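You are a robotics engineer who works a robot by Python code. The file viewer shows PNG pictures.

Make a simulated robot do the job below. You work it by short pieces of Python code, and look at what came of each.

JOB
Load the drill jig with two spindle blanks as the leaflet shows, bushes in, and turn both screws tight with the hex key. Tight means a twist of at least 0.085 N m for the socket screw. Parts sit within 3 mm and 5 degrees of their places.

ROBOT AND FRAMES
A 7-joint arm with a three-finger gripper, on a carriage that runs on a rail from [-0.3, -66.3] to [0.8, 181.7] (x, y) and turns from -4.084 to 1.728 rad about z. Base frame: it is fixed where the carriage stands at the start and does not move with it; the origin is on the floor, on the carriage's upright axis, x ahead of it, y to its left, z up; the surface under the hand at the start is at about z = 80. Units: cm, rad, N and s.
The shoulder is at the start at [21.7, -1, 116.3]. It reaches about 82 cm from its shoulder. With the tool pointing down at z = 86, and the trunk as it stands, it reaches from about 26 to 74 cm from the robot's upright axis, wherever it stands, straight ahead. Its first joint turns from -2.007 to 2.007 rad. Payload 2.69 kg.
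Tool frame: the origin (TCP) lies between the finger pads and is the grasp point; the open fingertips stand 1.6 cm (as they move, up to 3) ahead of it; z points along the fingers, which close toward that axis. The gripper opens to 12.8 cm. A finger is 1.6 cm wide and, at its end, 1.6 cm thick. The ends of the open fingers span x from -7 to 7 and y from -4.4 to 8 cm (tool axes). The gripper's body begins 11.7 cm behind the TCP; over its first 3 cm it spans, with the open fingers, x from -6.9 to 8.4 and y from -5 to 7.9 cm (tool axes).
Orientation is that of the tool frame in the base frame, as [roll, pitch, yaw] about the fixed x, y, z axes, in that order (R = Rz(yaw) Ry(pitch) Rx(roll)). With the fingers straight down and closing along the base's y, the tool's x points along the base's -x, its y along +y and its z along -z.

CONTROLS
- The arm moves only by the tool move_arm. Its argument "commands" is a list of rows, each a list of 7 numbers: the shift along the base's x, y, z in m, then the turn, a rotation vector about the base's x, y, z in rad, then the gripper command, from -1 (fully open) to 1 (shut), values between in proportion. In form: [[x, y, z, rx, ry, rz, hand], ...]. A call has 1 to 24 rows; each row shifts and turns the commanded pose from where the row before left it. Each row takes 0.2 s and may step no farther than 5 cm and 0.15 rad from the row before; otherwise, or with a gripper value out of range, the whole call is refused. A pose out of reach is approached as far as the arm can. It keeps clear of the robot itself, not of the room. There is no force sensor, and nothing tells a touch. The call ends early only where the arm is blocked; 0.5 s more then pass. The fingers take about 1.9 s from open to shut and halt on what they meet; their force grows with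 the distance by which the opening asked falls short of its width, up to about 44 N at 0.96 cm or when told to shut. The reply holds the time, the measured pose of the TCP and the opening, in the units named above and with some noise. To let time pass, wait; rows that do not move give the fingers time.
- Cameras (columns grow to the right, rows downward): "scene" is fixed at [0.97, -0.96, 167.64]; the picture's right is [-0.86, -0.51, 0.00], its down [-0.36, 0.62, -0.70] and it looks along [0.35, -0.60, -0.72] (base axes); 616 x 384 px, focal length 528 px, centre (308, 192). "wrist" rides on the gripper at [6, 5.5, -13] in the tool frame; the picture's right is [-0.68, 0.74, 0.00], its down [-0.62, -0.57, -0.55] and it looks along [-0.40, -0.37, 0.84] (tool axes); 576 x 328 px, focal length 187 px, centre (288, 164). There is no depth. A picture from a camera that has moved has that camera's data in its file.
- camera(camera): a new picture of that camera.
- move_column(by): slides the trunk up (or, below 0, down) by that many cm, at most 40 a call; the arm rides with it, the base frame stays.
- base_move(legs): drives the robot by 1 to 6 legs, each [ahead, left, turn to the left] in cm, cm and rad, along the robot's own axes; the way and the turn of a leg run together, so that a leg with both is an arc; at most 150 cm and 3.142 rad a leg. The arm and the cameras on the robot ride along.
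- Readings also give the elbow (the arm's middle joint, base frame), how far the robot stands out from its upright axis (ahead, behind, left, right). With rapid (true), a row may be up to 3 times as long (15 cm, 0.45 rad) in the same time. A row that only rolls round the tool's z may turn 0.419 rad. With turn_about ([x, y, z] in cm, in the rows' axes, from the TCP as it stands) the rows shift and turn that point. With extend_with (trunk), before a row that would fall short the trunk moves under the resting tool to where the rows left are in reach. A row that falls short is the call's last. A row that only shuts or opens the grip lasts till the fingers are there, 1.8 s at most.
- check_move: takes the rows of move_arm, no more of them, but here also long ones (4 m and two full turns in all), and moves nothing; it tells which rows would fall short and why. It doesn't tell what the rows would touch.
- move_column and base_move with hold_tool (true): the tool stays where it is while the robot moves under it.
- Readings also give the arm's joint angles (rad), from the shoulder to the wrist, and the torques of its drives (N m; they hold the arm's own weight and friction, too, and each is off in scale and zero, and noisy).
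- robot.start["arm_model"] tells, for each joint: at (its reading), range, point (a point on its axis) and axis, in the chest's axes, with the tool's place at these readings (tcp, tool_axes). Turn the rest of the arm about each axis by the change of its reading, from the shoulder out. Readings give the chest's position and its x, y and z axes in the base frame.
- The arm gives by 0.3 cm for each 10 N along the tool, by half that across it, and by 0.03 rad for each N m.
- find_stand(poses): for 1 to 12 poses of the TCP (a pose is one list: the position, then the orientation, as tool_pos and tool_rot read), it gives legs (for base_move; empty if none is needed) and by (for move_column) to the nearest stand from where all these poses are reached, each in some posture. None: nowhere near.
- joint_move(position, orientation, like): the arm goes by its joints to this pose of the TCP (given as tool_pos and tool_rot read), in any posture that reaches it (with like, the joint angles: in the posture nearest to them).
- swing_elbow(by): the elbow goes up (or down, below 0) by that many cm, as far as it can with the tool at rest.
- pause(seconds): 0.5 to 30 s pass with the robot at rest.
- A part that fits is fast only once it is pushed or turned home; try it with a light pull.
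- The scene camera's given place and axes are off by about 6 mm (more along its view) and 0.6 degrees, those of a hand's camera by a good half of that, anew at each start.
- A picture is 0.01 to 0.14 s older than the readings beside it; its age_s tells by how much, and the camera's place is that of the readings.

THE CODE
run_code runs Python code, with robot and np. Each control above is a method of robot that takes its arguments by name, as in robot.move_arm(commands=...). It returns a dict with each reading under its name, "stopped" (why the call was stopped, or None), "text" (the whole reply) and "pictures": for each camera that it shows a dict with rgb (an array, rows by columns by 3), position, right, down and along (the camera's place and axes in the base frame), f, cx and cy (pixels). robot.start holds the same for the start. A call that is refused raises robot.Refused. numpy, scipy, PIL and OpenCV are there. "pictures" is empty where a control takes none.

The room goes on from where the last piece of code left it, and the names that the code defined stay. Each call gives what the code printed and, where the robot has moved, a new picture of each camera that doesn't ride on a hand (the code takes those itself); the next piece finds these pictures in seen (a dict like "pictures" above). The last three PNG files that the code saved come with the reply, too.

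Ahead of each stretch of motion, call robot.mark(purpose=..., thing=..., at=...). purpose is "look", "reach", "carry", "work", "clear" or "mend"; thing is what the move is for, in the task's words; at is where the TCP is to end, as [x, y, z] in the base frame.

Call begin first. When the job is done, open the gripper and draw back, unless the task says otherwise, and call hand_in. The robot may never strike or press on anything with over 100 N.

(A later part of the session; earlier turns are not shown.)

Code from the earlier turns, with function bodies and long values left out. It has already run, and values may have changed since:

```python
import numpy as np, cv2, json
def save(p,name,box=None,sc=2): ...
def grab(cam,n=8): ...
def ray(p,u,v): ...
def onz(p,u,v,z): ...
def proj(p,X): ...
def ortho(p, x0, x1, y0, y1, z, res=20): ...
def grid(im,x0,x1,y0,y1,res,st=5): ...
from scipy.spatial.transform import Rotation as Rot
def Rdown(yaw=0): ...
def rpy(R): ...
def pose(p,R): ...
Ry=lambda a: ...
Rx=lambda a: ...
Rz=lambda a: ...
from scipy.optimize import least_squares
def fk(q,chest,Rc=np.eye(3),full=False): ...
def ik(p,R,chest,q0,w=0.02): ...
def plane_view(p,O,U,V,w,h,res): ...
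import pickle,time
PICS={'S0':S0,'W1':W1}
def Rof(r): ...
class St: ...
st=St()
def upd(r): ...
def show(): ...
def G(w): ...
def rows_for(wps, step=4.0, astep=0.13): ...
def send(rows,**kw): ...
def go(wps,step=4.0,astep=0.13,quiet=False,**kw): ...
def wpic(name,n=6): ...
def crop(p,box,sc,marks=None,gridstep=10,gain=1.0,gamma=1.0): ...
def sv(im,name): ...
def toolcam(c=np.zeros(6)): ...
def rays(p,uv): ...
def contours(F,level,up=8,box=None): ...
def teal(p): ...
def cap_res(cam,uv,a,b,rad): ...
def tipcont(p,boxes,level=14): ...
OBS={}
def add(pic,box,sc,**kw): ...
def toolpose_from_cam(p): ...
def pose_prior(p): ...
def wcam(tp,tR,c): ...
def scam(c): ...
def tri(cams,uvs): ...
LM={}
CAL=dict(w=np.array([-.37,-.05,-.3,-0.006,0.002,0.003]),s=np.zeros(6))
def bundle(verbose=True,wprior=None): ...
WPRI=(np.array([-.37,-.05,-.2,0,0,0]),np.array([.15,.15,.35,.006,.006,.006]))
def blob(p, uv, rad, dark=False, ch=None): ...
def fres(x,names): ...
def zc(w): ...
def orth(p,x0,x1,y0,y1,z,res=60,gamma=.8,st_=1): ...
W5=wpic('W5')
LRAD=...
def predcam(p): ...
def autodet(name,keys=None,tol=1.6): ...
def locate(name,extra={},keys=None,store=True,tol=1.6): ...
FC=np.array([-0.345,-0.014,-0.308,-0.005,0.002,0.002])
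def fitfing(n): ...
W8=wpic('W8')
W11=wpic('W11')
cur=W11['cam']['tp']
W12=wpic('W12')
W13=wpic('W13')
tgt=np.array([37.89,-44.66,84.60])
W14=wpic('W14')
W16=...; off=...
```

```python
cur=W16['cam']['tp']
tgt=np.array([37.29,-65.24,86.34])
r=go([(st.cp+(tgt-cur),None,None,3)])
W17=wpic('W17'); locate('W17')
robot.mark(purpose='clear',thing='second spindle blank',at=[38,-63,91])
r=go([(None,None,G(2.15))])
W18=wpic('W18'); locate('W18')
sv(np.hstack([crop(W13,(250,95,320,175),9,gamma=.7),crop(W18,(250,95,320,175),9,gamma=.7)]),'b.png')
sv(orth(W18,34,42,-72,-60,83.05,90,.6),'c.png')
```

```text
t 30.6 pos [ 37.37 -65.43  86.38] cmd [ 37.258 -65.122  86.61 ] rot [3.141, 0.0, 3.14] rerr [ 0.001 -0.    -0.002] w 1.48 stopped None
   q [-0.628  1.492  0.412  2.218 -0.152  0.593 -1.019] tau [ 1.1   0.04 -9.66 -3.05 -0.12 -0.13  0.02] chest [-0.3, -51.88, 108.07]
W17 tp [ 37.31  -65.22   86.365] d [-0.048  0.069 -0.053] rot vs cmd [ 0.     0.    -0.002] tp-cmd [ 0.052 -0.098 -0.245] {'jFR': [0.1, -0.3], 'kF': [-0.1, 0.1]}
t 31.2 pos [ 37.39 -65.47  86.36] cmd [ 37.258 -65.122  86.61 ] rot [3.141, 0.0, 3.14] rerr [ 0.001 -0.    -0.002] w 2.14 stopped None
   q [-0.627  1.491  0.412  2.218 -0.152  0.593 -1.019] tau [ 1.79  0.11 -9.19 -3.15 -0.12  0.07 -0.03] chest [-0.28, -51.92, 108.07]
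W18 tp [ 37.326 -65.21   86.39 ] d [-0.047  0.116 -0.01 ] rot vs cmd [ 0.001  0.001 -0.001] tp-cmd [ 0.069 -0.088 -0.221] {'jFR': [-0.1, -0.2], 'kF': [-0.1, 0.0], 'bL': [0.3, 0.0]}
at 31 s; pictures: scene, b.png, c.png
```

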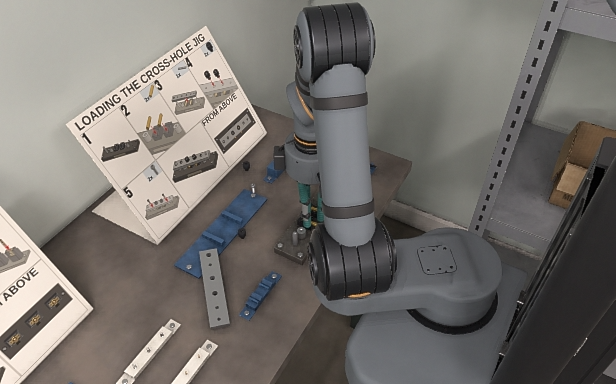

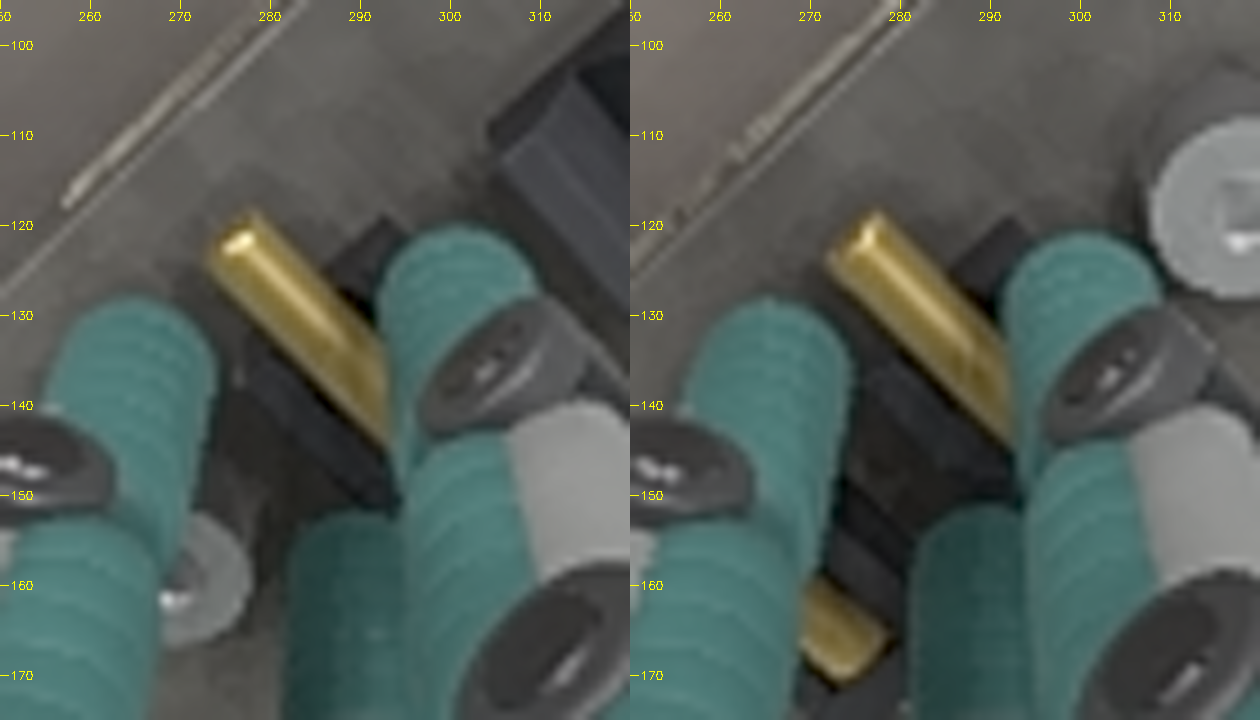

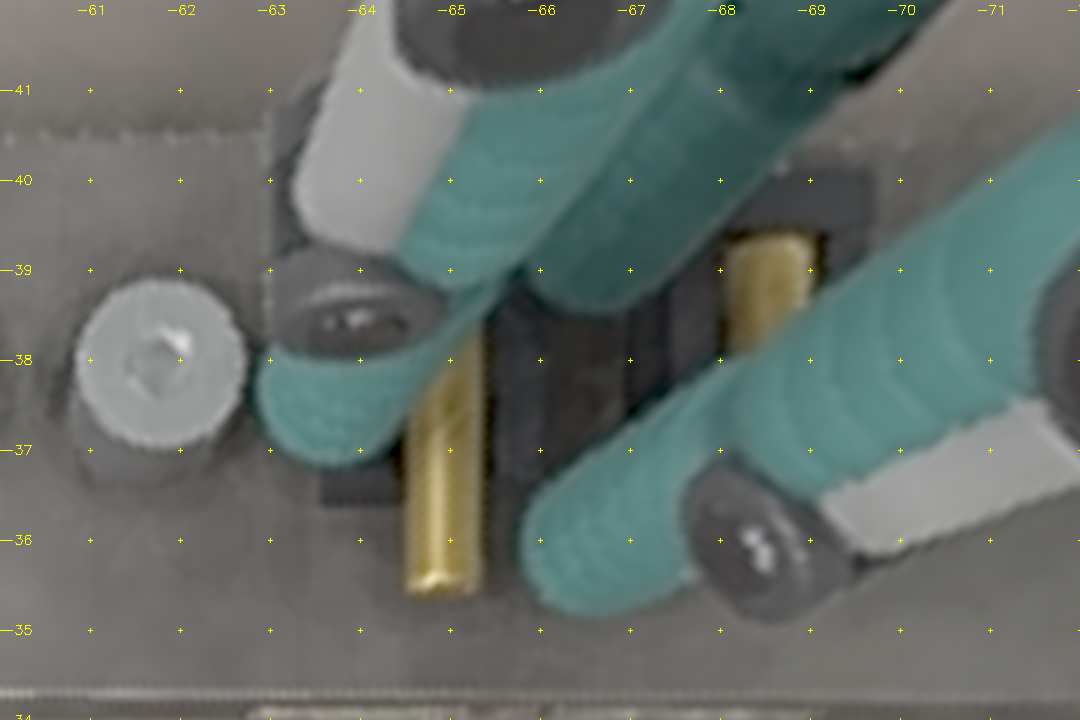

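```python
pc=(LM['ph1']+LM['ph6'])/2; pd=LM['ph1']-LM['ph6']; print(pc,pd,np.linalg.norm(pd)); pd/=np.linalg.norm(pd)
pyaw=np.arctan2(pd[1],pd[0]); ptilt=np.arcsin(pd[2]); print(pyaw,ptilt)
Rp=Rz(pyaw)@Ry(-ptilt)@Rdown(); print(Rp)
tg=pc-Rp[:,1]*0.867; print(tg)
robot.mark(purpose='reach',thing='bush plate',at=[46.0,-43.4,83.5])
r=go([(st.cp+[0,0,1.6],None,None),((38.3,-63,90.3),Rdown(-0.1),G(3.2)),((43,-52,90.5),Rdown(-0.5),G(6)),((tg[0],tg[1],88.5),Rp,G(7.2))],step=3.8)
W19=wpic('W19'); locate('W19')
sv(crop(W19,(0,0,576,328),2.5,gridstep=20),'a.png')
```

```text
[ 46.619 -42.838  81.212] [ 10.455 -10.816   0.472] 15.05059362284826
-0.8023490473028679 0.03134751614230708
[[-0.695  0.719  0.022]
 [ 0.719  0.695 -0.023]
 [-0.031  0.    -1.   ]]
[ 45.996 -43.44   81.212]
t 33.5 pos [ 46.14 -43.38  88.27] cmd [ 45.996 -43.44   88.5  ] rot [-3.136, 0.03, 2.339] rerr [-0.003  0.005 -0.   ] w 7.19 stopped None
   q [-1.047  1.173  0.433  2.058 -0.23   0.73   0.515] tau [  0.95   0.71 -10.25  -4.11  -0.03  -0.13  -0.07] chest [-0.31, -51.98, 108.22]
W19 tp [ 46.279 -43.402  88.262] d [ 0.166  0.022 -0.026] rot vs cmd [-0.004  0.005 -0.   ] tp-cmd [ 0.283  0.038 -0.238] {'jBL': [0.2, 0.2], 'jBR': [-0.0, -0.1], 'jFL': [0.1, -0.0], 'jFR': [0.2, 0.0], 'kB': [0.4, -0.1], 'kF': [-1.0, 0.6], 'pR': [-0.7, -0.6], 'bL': [-0.4, 0.9], 'ph2': [0.2, -0.3], 'ph3': [0.0, 0.1], 'ph4': [0.0, -0.0]}
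at 33 s; pictures: scene, a.png
```

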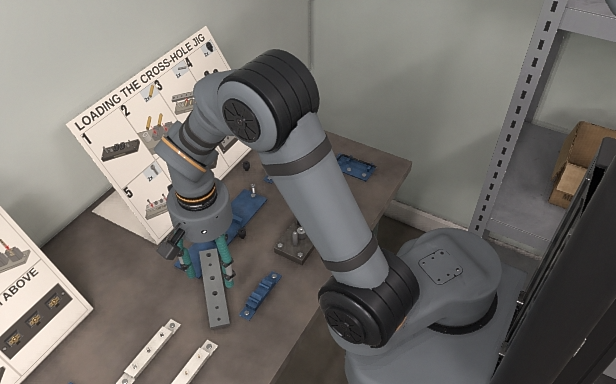

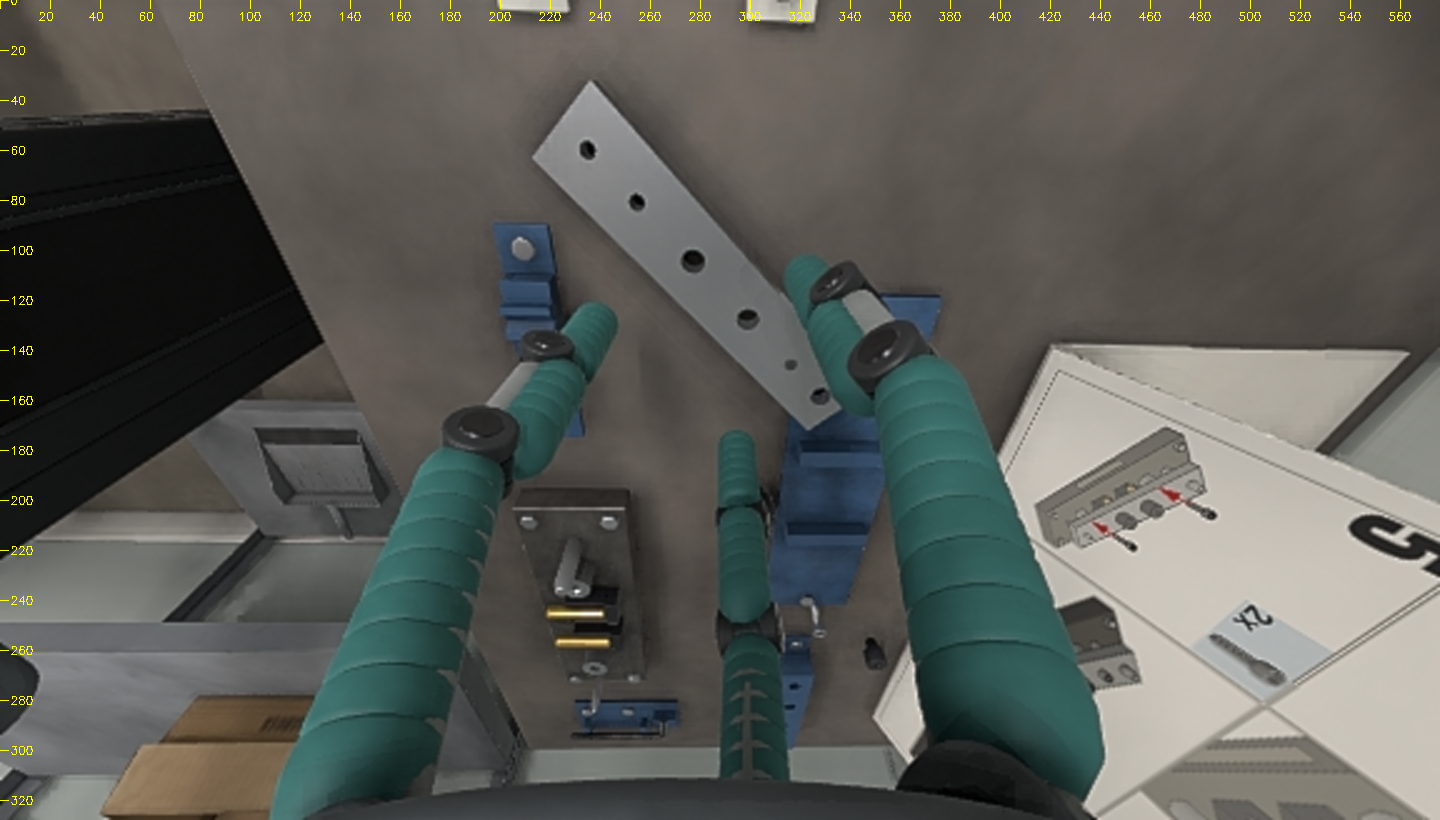

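```python
from scipy.ndimage import map_coordinates, gaussian_filter
def samp(g,uv): return map_coordinates(g,[uv[...,1]-.5,uv[...,0]-.5],order=3,mode='nearest')
def basis(n):
    n=np.array(n,float);n/=np.linalg.norm(n);a=np.cross(n,[0,1,0.]) if abs(n[1])<.9 else np.cross(n,[1.,0,0]);a/=np.linalg.norm(a);return a,np.cross(n,a),n
def rimfit(p,X,rad,n=(0,0,1),sign=1,c=None,srch=1.6,fixrad=False,mask=None,g=None,arc=None):
    # sign=+1: brighter outside. Returns the centre (3D, in the plane), radius, rms, share of points
    c=c or p['cam']; g=p['rgbf'].mean(2) if g is None else g; a,b,n=basis(n); X=np.array(X,float)
    T=cv2.dilate((teal(p)>12).astype(np.uint8),np.ones((3,3))) if mask is None else mask
    th=np.linspace(0,2*np.pi,48,endpoint=False) if arc is None else np.linspace(arc[0],arc[1],48)
    E=np.cos(th)[:,None]*a+np.sin(th)[:,None]*b
    for it in range(3):
        pxs=187/((X-c['position'])@c['along']) if c['f']<300 else c['f']/((X-c['position'])@c['along'])
        w=min((srch if it==0 else 1.1)/pxs,rad*.8); rs=rad+np.linspace(-w,w,41)
        uv=proj(c,X+E[:,None]*rs[None,:,None]); 
        ok=(uv[...,0].min(1)>1)&(uv[...,0].max(1)<g.shape[1]-1)&(uv[...,1].min(1)>1)&(uv[...,1].max(1)<g.shape[0]-1)
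        if ok.sum()<12: return None
        ok&=~(map_coordinates(T,[uv[...,1]-.5,uv[...,0]-.5],order=0,mode='nearest').any(1))
        d=np.gradient(samp(g,uv),axis=1)*sign; k=d.argmax(1); mx=d.max(1)
        ok&=(k>0)&(k<40)&(mx>0.25*np.median(mx))
        if ok.sum()<12: return None
        rr=rs[k][ok];th_=th[ok]
        A=np.c_[np.cos(th_),np.sin(th_),np.ones(len(th_))]
        s=least_squares(lambda x:np.r_[A@x-rr,(x[2]-rad)*(30 if fixrad else 0.01)],[0,0,rad],loss='soft_l1',f_scale=0.15/pxs)
        X=X+s.x[0]*a+s.x[1]*b;rad=s.x[2]
    return X,rad,np.sqrt(np.mean(s.fun**2))*pxs,ok.mean()
pn=-Rp[:,2]
HR=dict(ph1=.52,ph2=.3,ph3=.45,ph4=.45,ph5=.3,ph6=.32)
for name in PICS:
    p=PICS[name]
    if name[0]=='S' or 'cam' not in p: continue
    out=[]
    for k,rad,n,sg in [(k,HR[k],pn,1) for k in HR]+[('postL',.92,(0,0,1),-1),('postR',.92,(0,0,1),-1)]:
        if (LM[k]-p['cam']['position'])@p['cam']['along']<3: continue
        if k[:4]=='post' and name in('W4','W5','W6','W8','W9','W10','W14','W15','W19'): continue
        f=rimfit(p,LM[k],rad,n,sg)
        if f and f[3]>0.85 and f[2]<0.25 and abs(f[1]-rad)<0.1:
            uv=proj(p['cam'],f[0]); out.append((k,round(f[1],3),round(f[2],2))); OBS[(name,k)]=uv
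        elif k[:2]=='ph': OBS.pop((name,k),None)
    print(name,out)
```

```text
W1 [('postR', np.float64(0.911), np.float64(0.13))]
W2 [('postR', np.float64(0.905), np.float64(0.13))]
W3 [('ph3', np.float64(0.493), np.float64(0.15)), ('ph4', np.float64(0.491), np.float64(0.1)), ('ph5', np.float64(0.306), np.float64(0.1)), ('postL', np.float64(0.922), np.float64(0.18)), ('postR', np.float64(0.93), np.float64(0.14))]
W4 [('ph2', np.float64(0.295), np.float64(0.1)), ('ph3', np.float64(0.503), np.float64(0.13)), ('ph4', np.float64(0.498), np.float64(0.1)), ('ph5', np.float64(0.323), np.float64(0.12)), ('ph6', np.float64(0.305), np.float64(0.12))]
W5 [('ph3', np.float64(0.518), np.float64(0.13)), ('ph4', np.float64(0.508), np.float64(0.12)), ('ph5', np.float64(0.326), np.float64(0.14)), ('ph6', np.float64(0.315), np.float64(0.11))]
W6 [('ph2', np.float64(0.316), np.float64(0.13)), ('ph3', np.float64(0.512), np.float64(0.15)), ('ph4', np.float64(0.506), np.float64(0.11)), ('ph5', np.float64(0.327), np.float64(0.14)), ('ph6', np.float64(0.311), np.float64(0.13))]
W7 [('ph1', np.float64(0.511), np.float64(0.16)), ('ph2', np.float64(0.326), np.float64(0.15)), ('postL', np.float64(0.905), np.float64(0.13))]
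W8 [('ph2', np.float64(0.313), np.float64(0.1)), ('ph3', np.float64(0.502), np.float64(0.11)), ('ph4', np.float64(0.503), np.float64(0.12)), ('ph5', np.float64(0.325), np.float64(0.08)), ('ph6', np.float64(0.31), np.float64(0.14))]
W9 [('ph2', np.float64(0.316), np.float64(0.11)), ('ph3', np.float64(0.508), np.float64(0.13)), ('ph4', np.float64(0.504), np.float64(0.12)), ('ph5', np.float64(0.32), np.float64(0.2)), ('ph6', np.float64(0.317), np.float64(0.09))]
W10 [('ph2', np.float64(0.307), np.float64(0.13)), ('ph3', np.float64(0.501), np.float64(0.12)), ('ph4', np.float64(0.5), np.float64(0.14)), ('ph5', np.float64(0.321), np.float64(0.13)), ('ph6', np.float64(0.312), np.float64(0.11))]
W11 [('ph1', np.float64(0.52), np.float64(0.16)), ('ph2', np.float64(0.321), np.float64(0.2)), ('postL', np.float64(0.903), np.float64(0.12))]
W12 [('ph1', np.float64(0.521), np.float64(0.19)), ('postL', np.float64(0.904), np.float64(0.11))]
W13 [('ph1', np.float64(0.517), np.float64(0.19)), ('postL', np.float64(0.906), np.float64(0.1))]
W14 [('ph4', np.float64(0.502), np.float64(0.11)), ('ph5', np.float64(0.322), np.float64(0.13)), ('ph6', np.float64(0.311), np.float64(0.1))]
W15 [('ph4', np.float64(0.505), np.float64(0.11)), ('ph5', np.float64(0.323), np.float64(0.09)), ('ph6', np.float64(0.308), np.float64(0.12))]
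W16 [('ph1', np.float64(0.514), np.float64(0.15)), ('ph2', np.float64(0.323), np.float64(0.16)), ('ph3', np.float64(0.513), np.float64(0.15)), ('postL', np.float64(0.909), np.float64(0.13))]
W17 [('ph1', np.float64(0.517), np.float64(0.16)), ('ph2', np.float64(0.322), np.float64(0.15)), ('ph3', np.float64(0.515), np.float64(0.2)), ('postL', np.float64(0.902), np.float64(0.12))]
W18 [('ph1', np.float64(0.513), np.float64(0.16)), ('ph2', np.float64(0.323), np.float64(0.16)), ('ph3', np.float64(0.511), np.float64(0.18)), ('postL', np.float64(0.907), np.float64(0.13))]
W19 [('ph2', np.float64(0.3), np.float64(0.13)), ('ph3', np.float64(0.502), np.float64(0.12)), ('ph4', np.float64(0.5), np.float64(0.09)), ('ph5', np.float64(0.312), np.float64(0.08)), ('ph6', np.float64(0.307), np.float64(0.13))]
at 33 s; pictures: none, as the robot has not moved
```

```python
from scipy.sparse import lil_matrix
AXPT=np.array([0,0,2.6]); AXUV=proj(toolcam(FC),AXPT); print(AXUV)
SIG=dict(jBL=.4,jBR=.4,jFL=.4,jFR=.4,kB=.4,kF=.4,pL=.5,pR=.6,rL=.4,rR=.4,bL=.8,keyS=.7,keyF=.5,h1=.3,h2=.3,postL=.15,postR=.15)
for k in HR: SIG[k]=.15
def bundle(verbose=True,skip=()):
    names=sorted({k for _,k in OBS if sum(1 for p,kk in OBS if kk==k and p not in skip)>=2})
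    pics=[p for p in PICS if p[0]!='S' and p not in skip and sum((p,k) in OBS for k in names)>=1]
    pri={p:pose_prior(PICS[p]) for p in pics}
    X0=[]
    for k in names:
        if k in LM: X0.append(LM[k])
        else:
            ps=[p for p,kk in OBS if kk==k]; X0.append(tri([PICS[p].get('cam',PICS[p]) for p in ps],[OBS[(p,k)] for p in ps]))
    allp=pics+sorted({p for p,k in OBS if p[0]=='S'})
    idx={p:[i for i,k in enumerate(names) if (p,k) in OBS] for p in allp}
    uv={p:np.array([OBS[(p,names[i])] for i in idx[p]]) for p in allp if idx[p]}
    sg={p:np.array([SIG.get(names[i],.3) for i in idx[p]])[:,None] for p in uv}
    npc=len(pics);NX=12+6*npc
    def unpack(x):
        cams={};tc=toolcam(x[:6]);D=x[12:NX].reshape(-1,6);Rs=Rot.from_rotvec(D[:,3:]).as_matrix()
        for j,p in enumerate(pics):
            tp=pri[p][0]+D[j,:3]; tR=Rs[j]@pri[p][1]
            cams[p]=dict(position=tp+tR@tc['position'],right=tR@tc['right'],down=tR@tc['down'],along=tR@tc['along'],f=187.,cx=288.,cy=164.,tp=tp,tR=tR)
        for p in allp:
            if p[0]=='S': cams[p]=scam(x[6:12])
        return cams,x[NX:].reshape(-1,3)
    def f(x):
        cams,X=unpack(x)
        res=[(x[:6]-WPRI[0])/WPRI[1],x[6:9]/0.7,x[9:12]/0.01]
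        d=x[12:NX].reshape(-1,6); res+=[(d/np.array([.07]*3+[.001]*3)).ravel()]
        res.append((proj(toolcam(x[:6]),AXPT)-AXUV)/0.3)
        for p in uv: res.append(((proj(cams[p],X[idx[p]])-uv[p])/sg[p]).ravel())
        return np.concatenate(res)
    x0=np.r_[CAL['w'],CAL['s'],np.zeros(6*npc),np.ravel(X0)]
    for j,p in enumerate(pics):
        if 'cam' in PICS[p]: c=PICS[p]['cam']; x0[12+6*j:18+6*j]=np.r_[c['tp']-pri[p][0],Rot.from_matrix(c['tR']@pri[p][1].T).as_rotvec()]
    m=len(f(x0));Sp=lil_matrix((m,len(x0)),dtype=int)
    for i in range(NX): Sp[i,i]=1
    Sp[NX:NX+2,:6]=1;row=NX+2
    for p in uv:
        for i in idx[p]:
            if p[0]=='S': Sp[row:row+2,6:12]=1
            else: j=pics.index(p); Sp[row:row+2,:6]=1; Sp[row:row+2,12+6*j:18+6*j]=1
            Sp[row:row+2,NX+3*i:NX+3*i+3]=1; row+=2
    from scipy.optimize._numdiff import approx_derivative,group_columns
    grp=group_columns(Sp)
    jac=lambda x:approx_derivative(f,x,sparsity=(Sp,grp),method='2-point',abs_step=1e-6).toarray()
    x=x0
    for it in range(12):
        r=f(x);J=jac(x);w=(1+(r/2)**2)**-0.25;H=(J*w[:,None]).T@(J*w[:,None]);dx=-np.linalg.solve(H+1e-6*np.eye(len(x)),J.T@(r*w*w));x=x+dx
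        if abs(dx).max()<1e-3: break
    cams,X=unpack(x); CAL['w']=x[:6];CAL['s']=x[6:12]
    for k,xx in zip(names,X): LM[k]=xx
    for p in cams: PICS[p]['cam']=cams[p]
    cov=np.linalg.inv(H+1e-6*np.eye(len(x)))
    print('wrist',CAL['w'][:3],np.round(CAL['w'][3:]*1000,1),'+-',np.sqrt(np.diag(cov))[:6],'\nscene',CAL['s'],'axis res',r[NX:NX+2]*.3)
    for j,p in enumerate(pics):
        e=proj(cams[p],X[idx[p]])-uv[p]
        if verbose or j>=npc-3: print(p,'d',x[12+6*j:18+6*j],'rms %.2f'%np.sqrt((e**2).mean()),[(names[i],np.round(ee,1).tolist()) for i,ee in zip(idx[p],e) if abs(ee).max()>0.7])
    if verbose:
        for k in names: print(k,LM[k],end='; ')
        print()
WPRI=(np.array([-.35,-.02,-.3,0,0,0]),np.array([.2,.2,.35,.006,.006,.006]))
t=time.time();bundle();print(time.time()-t)
H=np.array([LM['ph%d'%i] for i in range(1,7)]); print(np.linalg.norm(H-H[0],axis=1))
```

```text
[285.405 142.146]
wrist [-0.25   0.101 -0.305] [ 1.1 -2.6  1.7] +- [0.064 0.069 0.162 0.002 0.002 0.002] 
scene [ 0.071 -0.16  -0.294  0.    -0.007 -0.013] axis res [ 0.005 -0.01 ]
W1 d [-0.01   0.031 -0.027  0.    -0.    -0.   ] rms 0.13 []
W2 d [ 0.045 -0.03   0.016  0.    -0.     0.001] rms 0.22 [('keyS', [0.9, -0.4])]
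W3 d [ 0.017 -0.045  0.083 -0.001  0.    -0.   ] rms 0.20 []
W4 d [-0.037 -0.075  0.004 -0.    -0.     0.001] rms 0.08 []
W5 d [-0.011 -0.002  0.038 -0.     0.    -0.   ] rms 0.08 []
W6 d [ 0.031 -0.012  0.017  0.     0.     0.   ] rms 0.08 []
W7 d [ 0.026 -0.005 -0.008  0.    -0.     0.   ] rms 0.08 []
W8 d [-0.007  0.004 -0.082 -0.     0.     0.   ] rms 0.13 []
W9 d [-0.006 -0.012 -0.056  0.    -0.    -0.   ] rms 0.07 []
W10 d [-0.006  0.046  0.035  0.    -0.     0.   ] rms 0.11 []
W11 d [-0.013 -0.077 -0.013 -0.     0.    -0.001] rms 0.08 []
W12 d [ 0.052  0.013  0.005 -0.    -0.    -0.   ] rms 0.08 []
W13 d [ 0.053  0.01   0.008  0.    -0.    -0.   ] rms 0.09 []
W14 d [ 0.012  0.008 -0.047  0.     0.    -0.   ] rms 0.11 []
W15 d [-0.057 -0.006  0.018 -0.    -0.    -0.   ] rms 0.12 []
W16 d [-0.046 -0.057 -0.015 -0.     0.     0.   ] rms 0.05 []
W17 d [-0.028  0.118  0.016  0.    -0.     0.   ] rms 0.07 []
W18 d [-0.028  0.117  0.014  0.     0.     0.   ] rms 0.09 []
W19 d [ 0.013  0.008 -0.008 -0.     0.     0.   ] rms 0.22 [('pR', [-0.9, -0.3])]
b1B [ 39.698 -47.844  81.72 ]; b1F [ 35.861 -47.759  81.823]; b2B [ 39.712 -44.211  81.892]; b2F [ 35.922 -44.174  81.892]; bL [ 53.635 -73.823  80.511]; bush1 [ 49.128 -56.166  82.077]; bush2 [ 60.03  -73.648  82.461]; dowL [ 37.723 -59.032  85.329]; dowR [ 37.649 -73.999  85.381]; h1 [ 53.682 -76.929  82.4  ]; h2 [ 53.67  -80.719  82.411]; h3 [ 53.63  -84.627  82.29 ]; h4 [ 53.611 -88.246  82.498]; jBL [ 40.14  -56.925  82.094]; jBR [ 40.045 -76.117  82.111]; jFL [ 35.322 -56.893  82.101]; jFR [ 35.244 -76.081  82.157]; kB [ 38.578 -85.672  80.697]; kF [ 34.6   -85.602  80.736]; keyF [ 32.859 -88.638  81.637]; keyS [ 42.089 -85.314  81.681]; pL [ 53.857 -44.042  80.758]; pR [ 53.658 -67.072  80.899]; ph1 [ 51.778 -48.051  81.487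]; ph2 [ 50.037 -46.256  81.405]; ph3 [ 47.797 -43.954  81.308]; ph4 [ 45.286 -41.368  81.199]; ph5 [ 43.048 -39.063  81.087]; ph6 [ 41.298 -37.267  81.015]; postL [ 37.728 -61.558  83.474]; postR [ 37.673 -71.583  83.427]; rL [ 37.815 -41.177  80.43 ]; rR [ 37.773 -50.809  80.453]; scr1 [ 54.492 -68.402  82.554]; scr2 [ 50.015 -89.935  82.262]; 
0.3302178382873535
[ 0.     2.501  5.715  9.322 12.536 15.045]
at 33 s; pictures: none, as the robot has not moved
```

```python
H=np.array([LM['ph%d'%i] for i in range(1,7)]); HS=np.array([7.5,5,1.8,-1.8,-5,-7.5])
pc=H.mean(0); pd=(HS@(H-pc))/(HS@HS); print(pc,pd,np.linalg.norm(pd)); pd/=np.linalg.norm(pd)
pyaw=np.arctan2(pd[1],pd[0]); ptilt=np.arcsin(pd[2]); Rp=Rz(pyaw)@Ry(-ptilt)@Rdown(); pn=-Rp[:,2]; pw=Rp[:,1]
def pview(p,O,U,V,a0,a1,b0,b1,res=60,gamma=.8,c=None):
    # picture of a plane: right=U, up=V
    c=c or p['cam']
    a=a0+(np.arange(int((a1-a0)*res))+.5)/res;b=b1-(np.arange(int((b1-b0)*res))+.5)/res
    A,B=np.meshgrid(a,b);X=np.array(O)+A[...,None]*np.array(U)+B[...,None]*np.array(V)
    uv=proj(c,X).astype(np.float32)
    im=cv2.remap(p['rgbf'].astype(np.float32),uv[...,0]-.5,uv[...,1]-.5,cv2.INTER_CUBIC)
    im=(255*np.clip(im/255,0,1)**gamma).astype(np.uint8)
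    for x in np.arange(np.ceil(a0),a1):
        cv2.putText(im,'%g'%x,(int((x-a0)*res)-8,12),0,.4,(255,255,0),1)
        for y in np.arange(np.ceil(b0),b1): cv2.drawMarker(im,(int((x-a0)*res),int((b1-y)*res)),(255,255,0),0,5,1)
    for y in np.arange(np.ceil(b0),b1): cv2.putText(im,'%g'%y,(2,int((b1-y)*res)+4),0,.4,(255,255,0),1)
    return im
sv(np.vstack([pview(W19,pc,pd,pw,-10,10,-3,3,65),pview(W16,pc,pd,pw,-10,10,-3.5,2.5,65),pview(W16,pc-pw*1.75,pd,pn,-10,10,-2,1,65,.6),pview(W5,pc-pw*1.75,pd,pn,-10,10,-2,1,65,.6)]),'a.png')
print(W19['cam']['tp'],Rot.from_matrix(W19['cam']['tR']@Rp.T).as_rotvec())
```

```text
[ 46.541 -42.66   81.25 ] [ 0.699 -0.719  0.032] 1.0030828310606636
[ 46.127 -43.416  88.28 ] [-0.004  0.005 -0.003]
at 33 s; pictures: a.png
```

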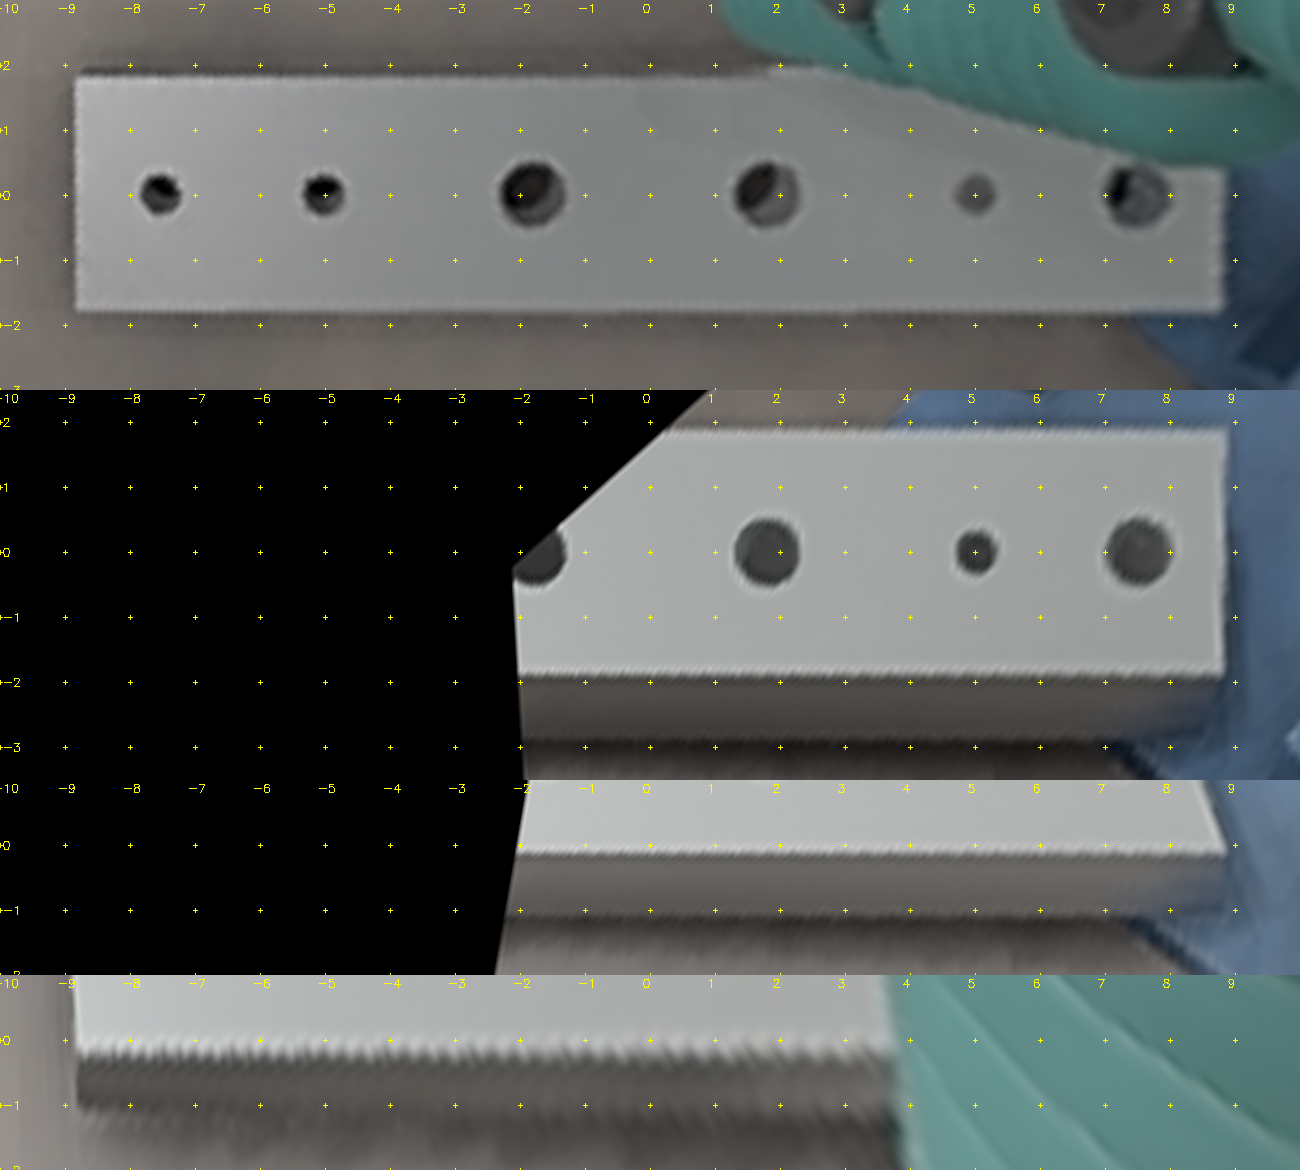

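```python
sl=pd[2]/pd[0]; pn=np.array([-sl,0,1.]);pn/=np.linalg.norm(pn); pw=np.cross(pn,pd)
Rp=np.c_[-pd,pw,-pn]; print(Rp,np.linalg.det(Rp))
tg=pc-pw*0.867+pn*2.40
off=np.array([-0.05,0.0,0.2])
r=go([(tg+pn*1.2+off,Rp,None,2),(tg+off,None,None,2)])
W20=wpic('W20'); c=locate('W20')
print('want',tg,'rot err',Rot.from_matrix(c['tR']@Rp.T).as_rotvec())
sv(crop(W20,(170,20,400,230),6,gamma=.8),'a.png')
```

```text
[[-0.697  0.716  0.045]
 [ 0.717  0.697 -0.   ]
 [-0.031  0.032 -0.999]] 0.9999999999999994
t 34.7 pos [ 45.86 -43.32  83.6 ] cmd [ 45.762 -43.264  83.82 ] rot [3.112, 0.032, 2.34] rerr [-0.002  0.002 -0.002] w 7.19 stopped None
   q [-1.073  1.227  0.55   2.121 -0.115  0.496  0.508] tau [  0.75  -0.64 -10.29  -3.84  -0.06  -0.13   0.06] chest [-0.32, -51.95, 108.22]
W20 tp [ 45.88  -43.335  83.603] d [ 0.045 -0.007 -0.033] rot vs cmd [-0.002  0.002 -0.003] tp-cmd [ 0.119 -0.071 -0.217] {'jBL': [-0.0, 0.0], 'jBR': [-0.1, -0.2], 'jFL': [-0.1, 0.3], 'jFR': [0.1, 0.2], 'pR': [-1.1, -0.5], 'rL': [0.5, 0.3], 'bL': [-0.1, -0.0], 'h1': [-0.0, -0.0], 'ph1': [0.1, -0.0], 'ph2': [0.1, -0.1], 'ph3': [-0.0, -0.0], 'ph4': [0.3, 0.4], 'ph5': [-0.1, -0.2], 'ph6': [-0.2, -0.2]}
want [ 45.812 -43.264  83.62 ] rot err [-0.002  0.002 -0.003]
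at 35 s; pictures: scene, a.png
```

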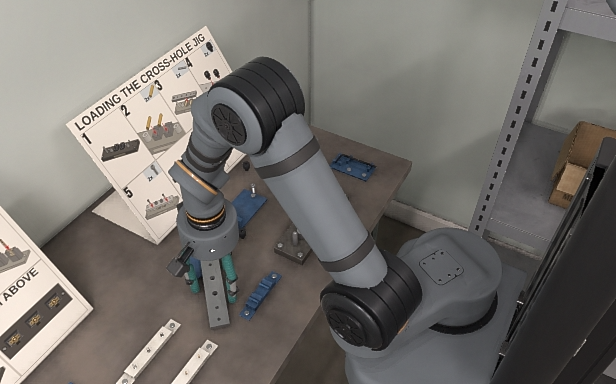

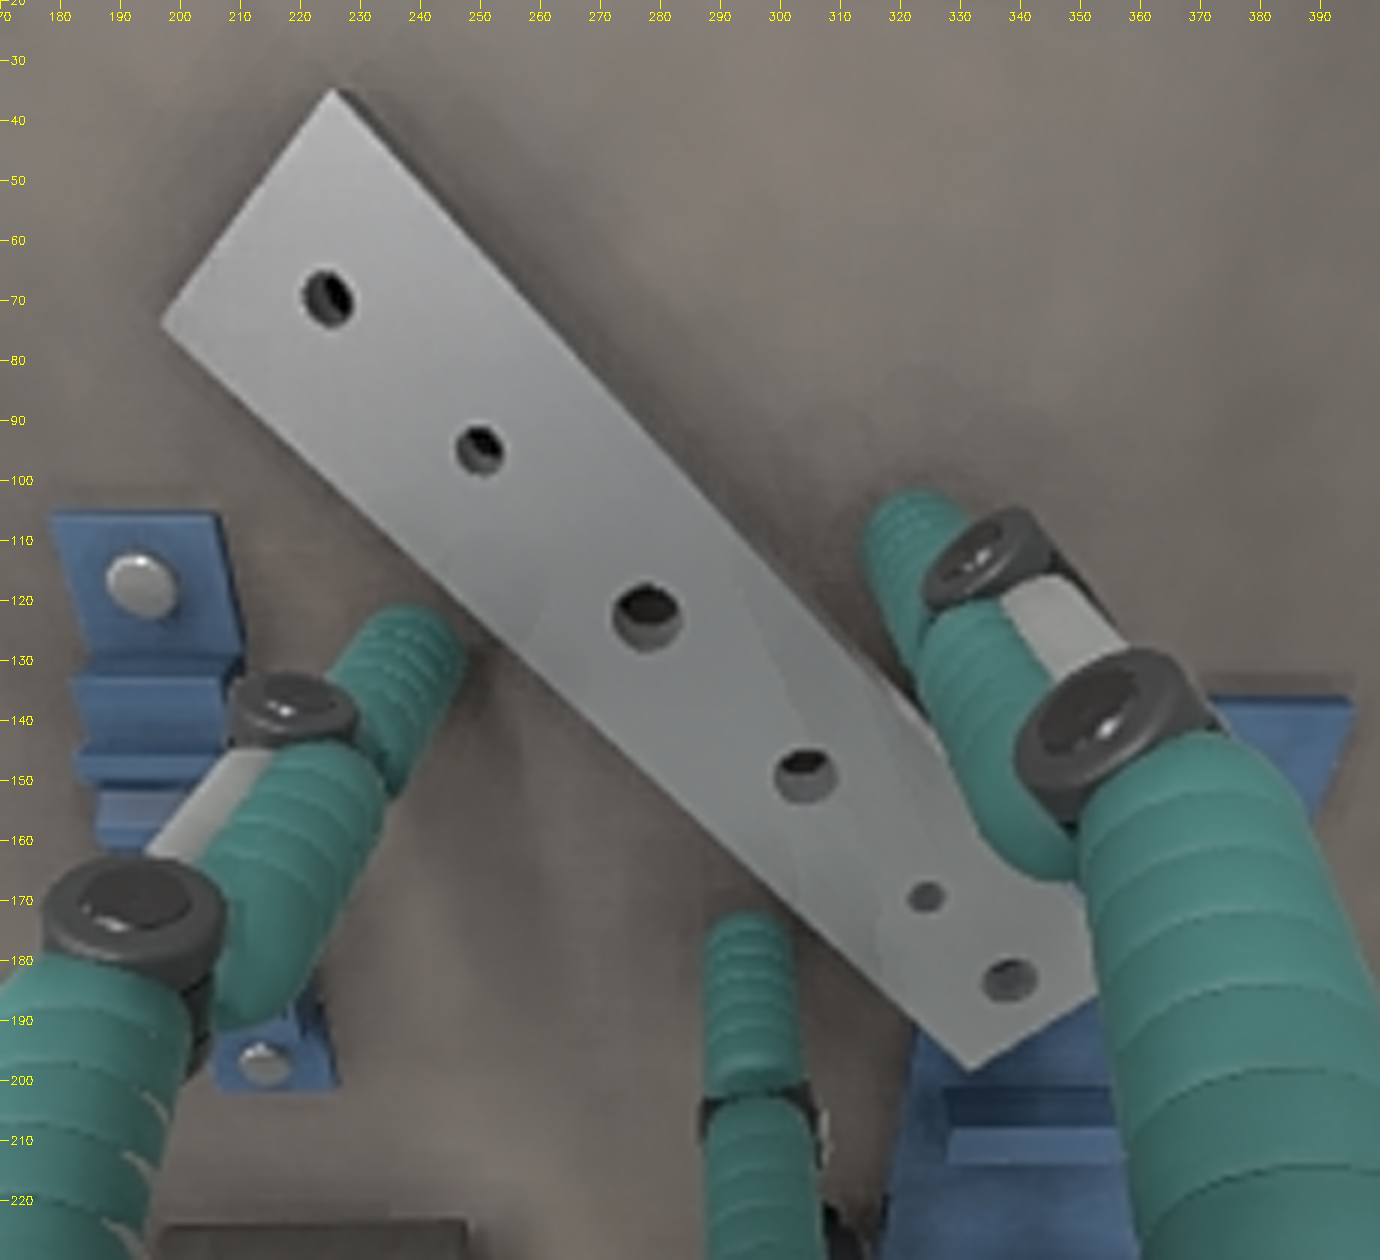

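```python
for k in HR:
    f=rimfit(W20,LM[k],HR[k]+(0.05 if k in('ph3','ph4') else 0),pn,1)
    if f and f[3]>.8: OBS[('W20',k)]=proj(W20['cam'],f[0])
HR.update(ph1=.515,ph2=.32,ph3=.505,ph4=.505,ph5=.32,ph6=.31)
for k in HR: LRAD.pop(k,None)
LRAD.pop('pR');LRAD.pop('bL')
r=go([(None,None,G(4.3)),(None,None,None)])
robot.mark(purpose='carry',thing='bush plate',at=[38.6,-66.6,86.9])
r=go([(st.cp+[0,0,0.5],None,None,2),(st.cp+[0,0,1.5],None,None,1)])
W21=wpic('W21'); c=locate('W21')
sv(crop(W21,(170,20,400,230),6,gamma=.8),'a.png')
```

```text
t 35.8 pos [ 45.87 -43.32  83.61] cmd [ 45.762 -43.264  83.82 ] rot [3.113, 0.031, 2.342] rerr [-0.002  0.003  0.   ] w 5.27 stopped None
   q [-1.073  1.227  0.55   2.121 -0.113  0.496  0.506] tau [  1.54   0.01 -10.61  -3.48   0.    -0.09   0.07] chest [-0.31, -51.95, 108.22]
t 36.9 pos [ 45.79 -43.3   85.16] cmd [ 45.762 -43.264  85.32 ] rot [3.115, 0.031, 2.342] rerr [-0.004  0.004 -0.   ] w 5.27 stopped None
   q [-1.063  1.213  0.503  2.117 -0.134  0.555  0.497] tau [  1.82  -0.56 -11.46  -5.05  -0.1   -0.07   0.  ] chest [-0.28, -51.95, 108.21]
W21 tp [ 45.888 -43.297  85.134] d [0.064 0.006 0.011] rot vs cmd [-0.003  0.004 -0.002] tp-cmd [ 0.127 -0.033 -0.186] {'jBL': [-0.1, 0.3], 'jBR': [-0.0, -0.1], 'jFR': [-0.0, 0.1], 'kB': [0.0, -0.3], 'pL': [0.1, -0.1], 'rL': [0.2, -0.1], 'h1': [-0.2, 0.1]}
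at 37 s; pictures: scene, a.png
```

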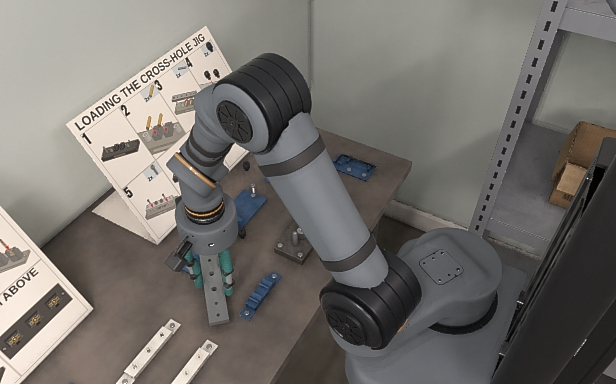

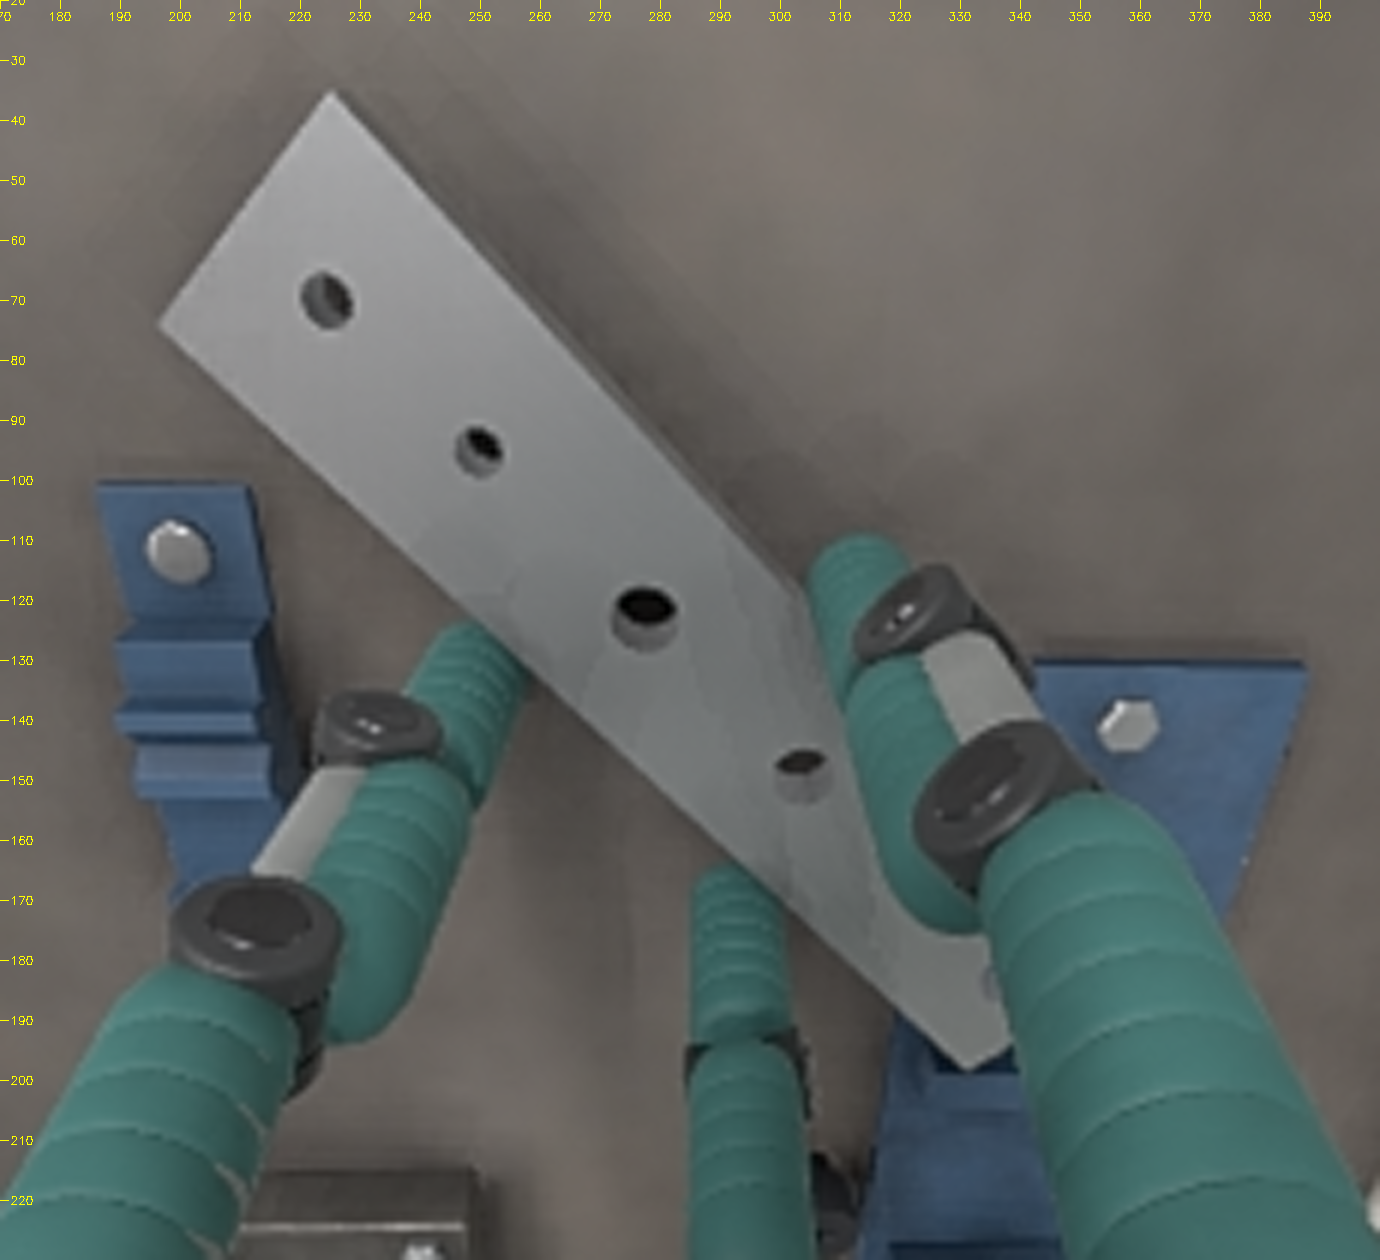

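```python
c20=W20['cam']
Tp=c20['tR'].T@(pc-c20['tp']); TR=c20['tR'].T@np.c_[pd,pw,pn]   # plate frame in tool
print(Tp,TR)
def plate_in_hand(p,Tp,TR,keys=('ph3','ph4','ph5','ph6')):
    tc=toolcam(CAL['w']);out={}
    for k in keys:
        X=Tp+TR[:,0]*HS[int(k[2])-1]*1.003
        f=rimfit(p,X,HR[k],TR[:,2],1,c=tc,fixrad=True)
        if f: out[k]=(TR.T@(f[0]-X)).round(3).tolist()[:2]+[round(f[2],2),round(f[3],2)]
    return out
print('W20',plate_in_hand(W20,Tp,TR)); print('W21',plate_in_hand(W21,Tp,TR))
jc=(LM['postL']+LM['postR'])/2; jyaw=np.radians(89.72)
JR=Rz(jyaw)
def plate_goal(zbottom,d=(0,0)):
    R=JR@TR.T; top=np.array([jc[0]+d[0],jc[1]+d[1],zbottom+1.0]); return top-R@Tp,R
pg,Rg=plate_goal(86.1); print(pg,rpy(Rg))
y0=pyaw
wps=[((45.6,-44,88.5),Rdown(y0),None,2),((45,-47,90.6),Rdown(y0+0.35),None),((42,-57,91),Rdown(y0+1.4),None),((39.2,-64.8,90.6),Rdown(y0+2.15),None),(pg+[0,0,0.2],Rg,None,2)]
rows,*_=rows_for(wps,3.5,0.145); print(len(rows))
print(robot.check_move(commands=rows)['text'])
```

```text
[0.102 0.875 2.378] [[-1.     0.003 -0.   ]
 [ 0.003  1.    -0.003]
 [ 0.    -0.003 -1.   ]]
W20 {'ph3': [0.02, -0.019, np.float64(0.12), np.float64(1.0)], 'ph4': [0.024, -0.017, np.float64(0.17), np.float64(1.0)], 'ph5': [0.019, -0.009, np.float64(0.1), np.float64(1.0)], 'ph6': [0.018, -0.005, np.float64(0.12), np.float64(1.0)]}
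W21 {'ph3': [0.0, -0.043, np.float64(0.15), np.float64(0.98)], 'ph4': [0.022, -0.051, np.float64(0.13), np.float64(0.96)], 'ph5': [0.021, -0.039, np.float64(0.14), np.float64(0.98)], 'ph6': [0.017, -0.037, np.float64(0.15), np.float64(1.0)]}
[ 38.569 -66.476  89.48 ] [-3.139  0.    -1.579]
21
every row is in reach
at 37 s; pictures: scene
```

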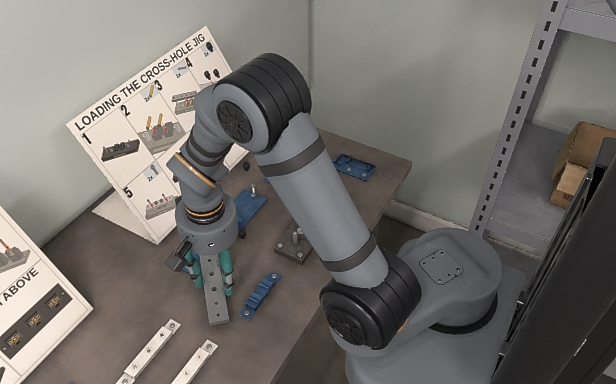

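```python
r=go(wps,3.5,0.145)
W22=wpic('W22'); c=locate('W22',tol=2.2)
print(plate_in_hand(W22,Tp,TR))
sv(crop(W22,(0,0,576,328),2.5,gridstep=20),'a.png')
sv(crop(W22,(170,10,400,220),6,gamma=.8),'b.png')
```

```text
t 41.5 pos [ 38.52 -66.4   89.56] cmd [ 38.569 -66.476  89.68 ] rot [3.134, -0.001, -1.58] rerr [-0.001  0.011 -0.001] w 5.27 stopped None
   q [-0.428  1.265  0.304  2.239 -0.187  0.7   -2.581] tau [ 1.28 -0.08 -9.88 -4.71 -0.15  0.08 -0.02] chest [-0.21, -51.99, 108.37]
W22 tp [ 38.504 -66.513  89.488] d [-0.035 -0.097  0.011] rot vs cmd [ 0.     0.01  -0.002] tp-cmd [-0.065 -0.037 -0.192] {'jBR': [0.8, -0.5], 'jFR': [-0.1, 0.2], 'h1': [-0.2, -0.1], 'h2': [-0.1, 0.1]}
{'ph3': [-0.005, -0.042, np.float64(0.1), np.float64(1.0)], 'ph4': [0.009, -0.049, np.float64(0.16), np.float64(1.0)], 'ph5': [0.02, -0.03, np.float64(0.13), np.float64(1.0)], 'ph6': [0.018, -0.029, np.float64(0.18), np.float64(1.0)]}
at 41 s; pictures: scene, a.png, b.png
```

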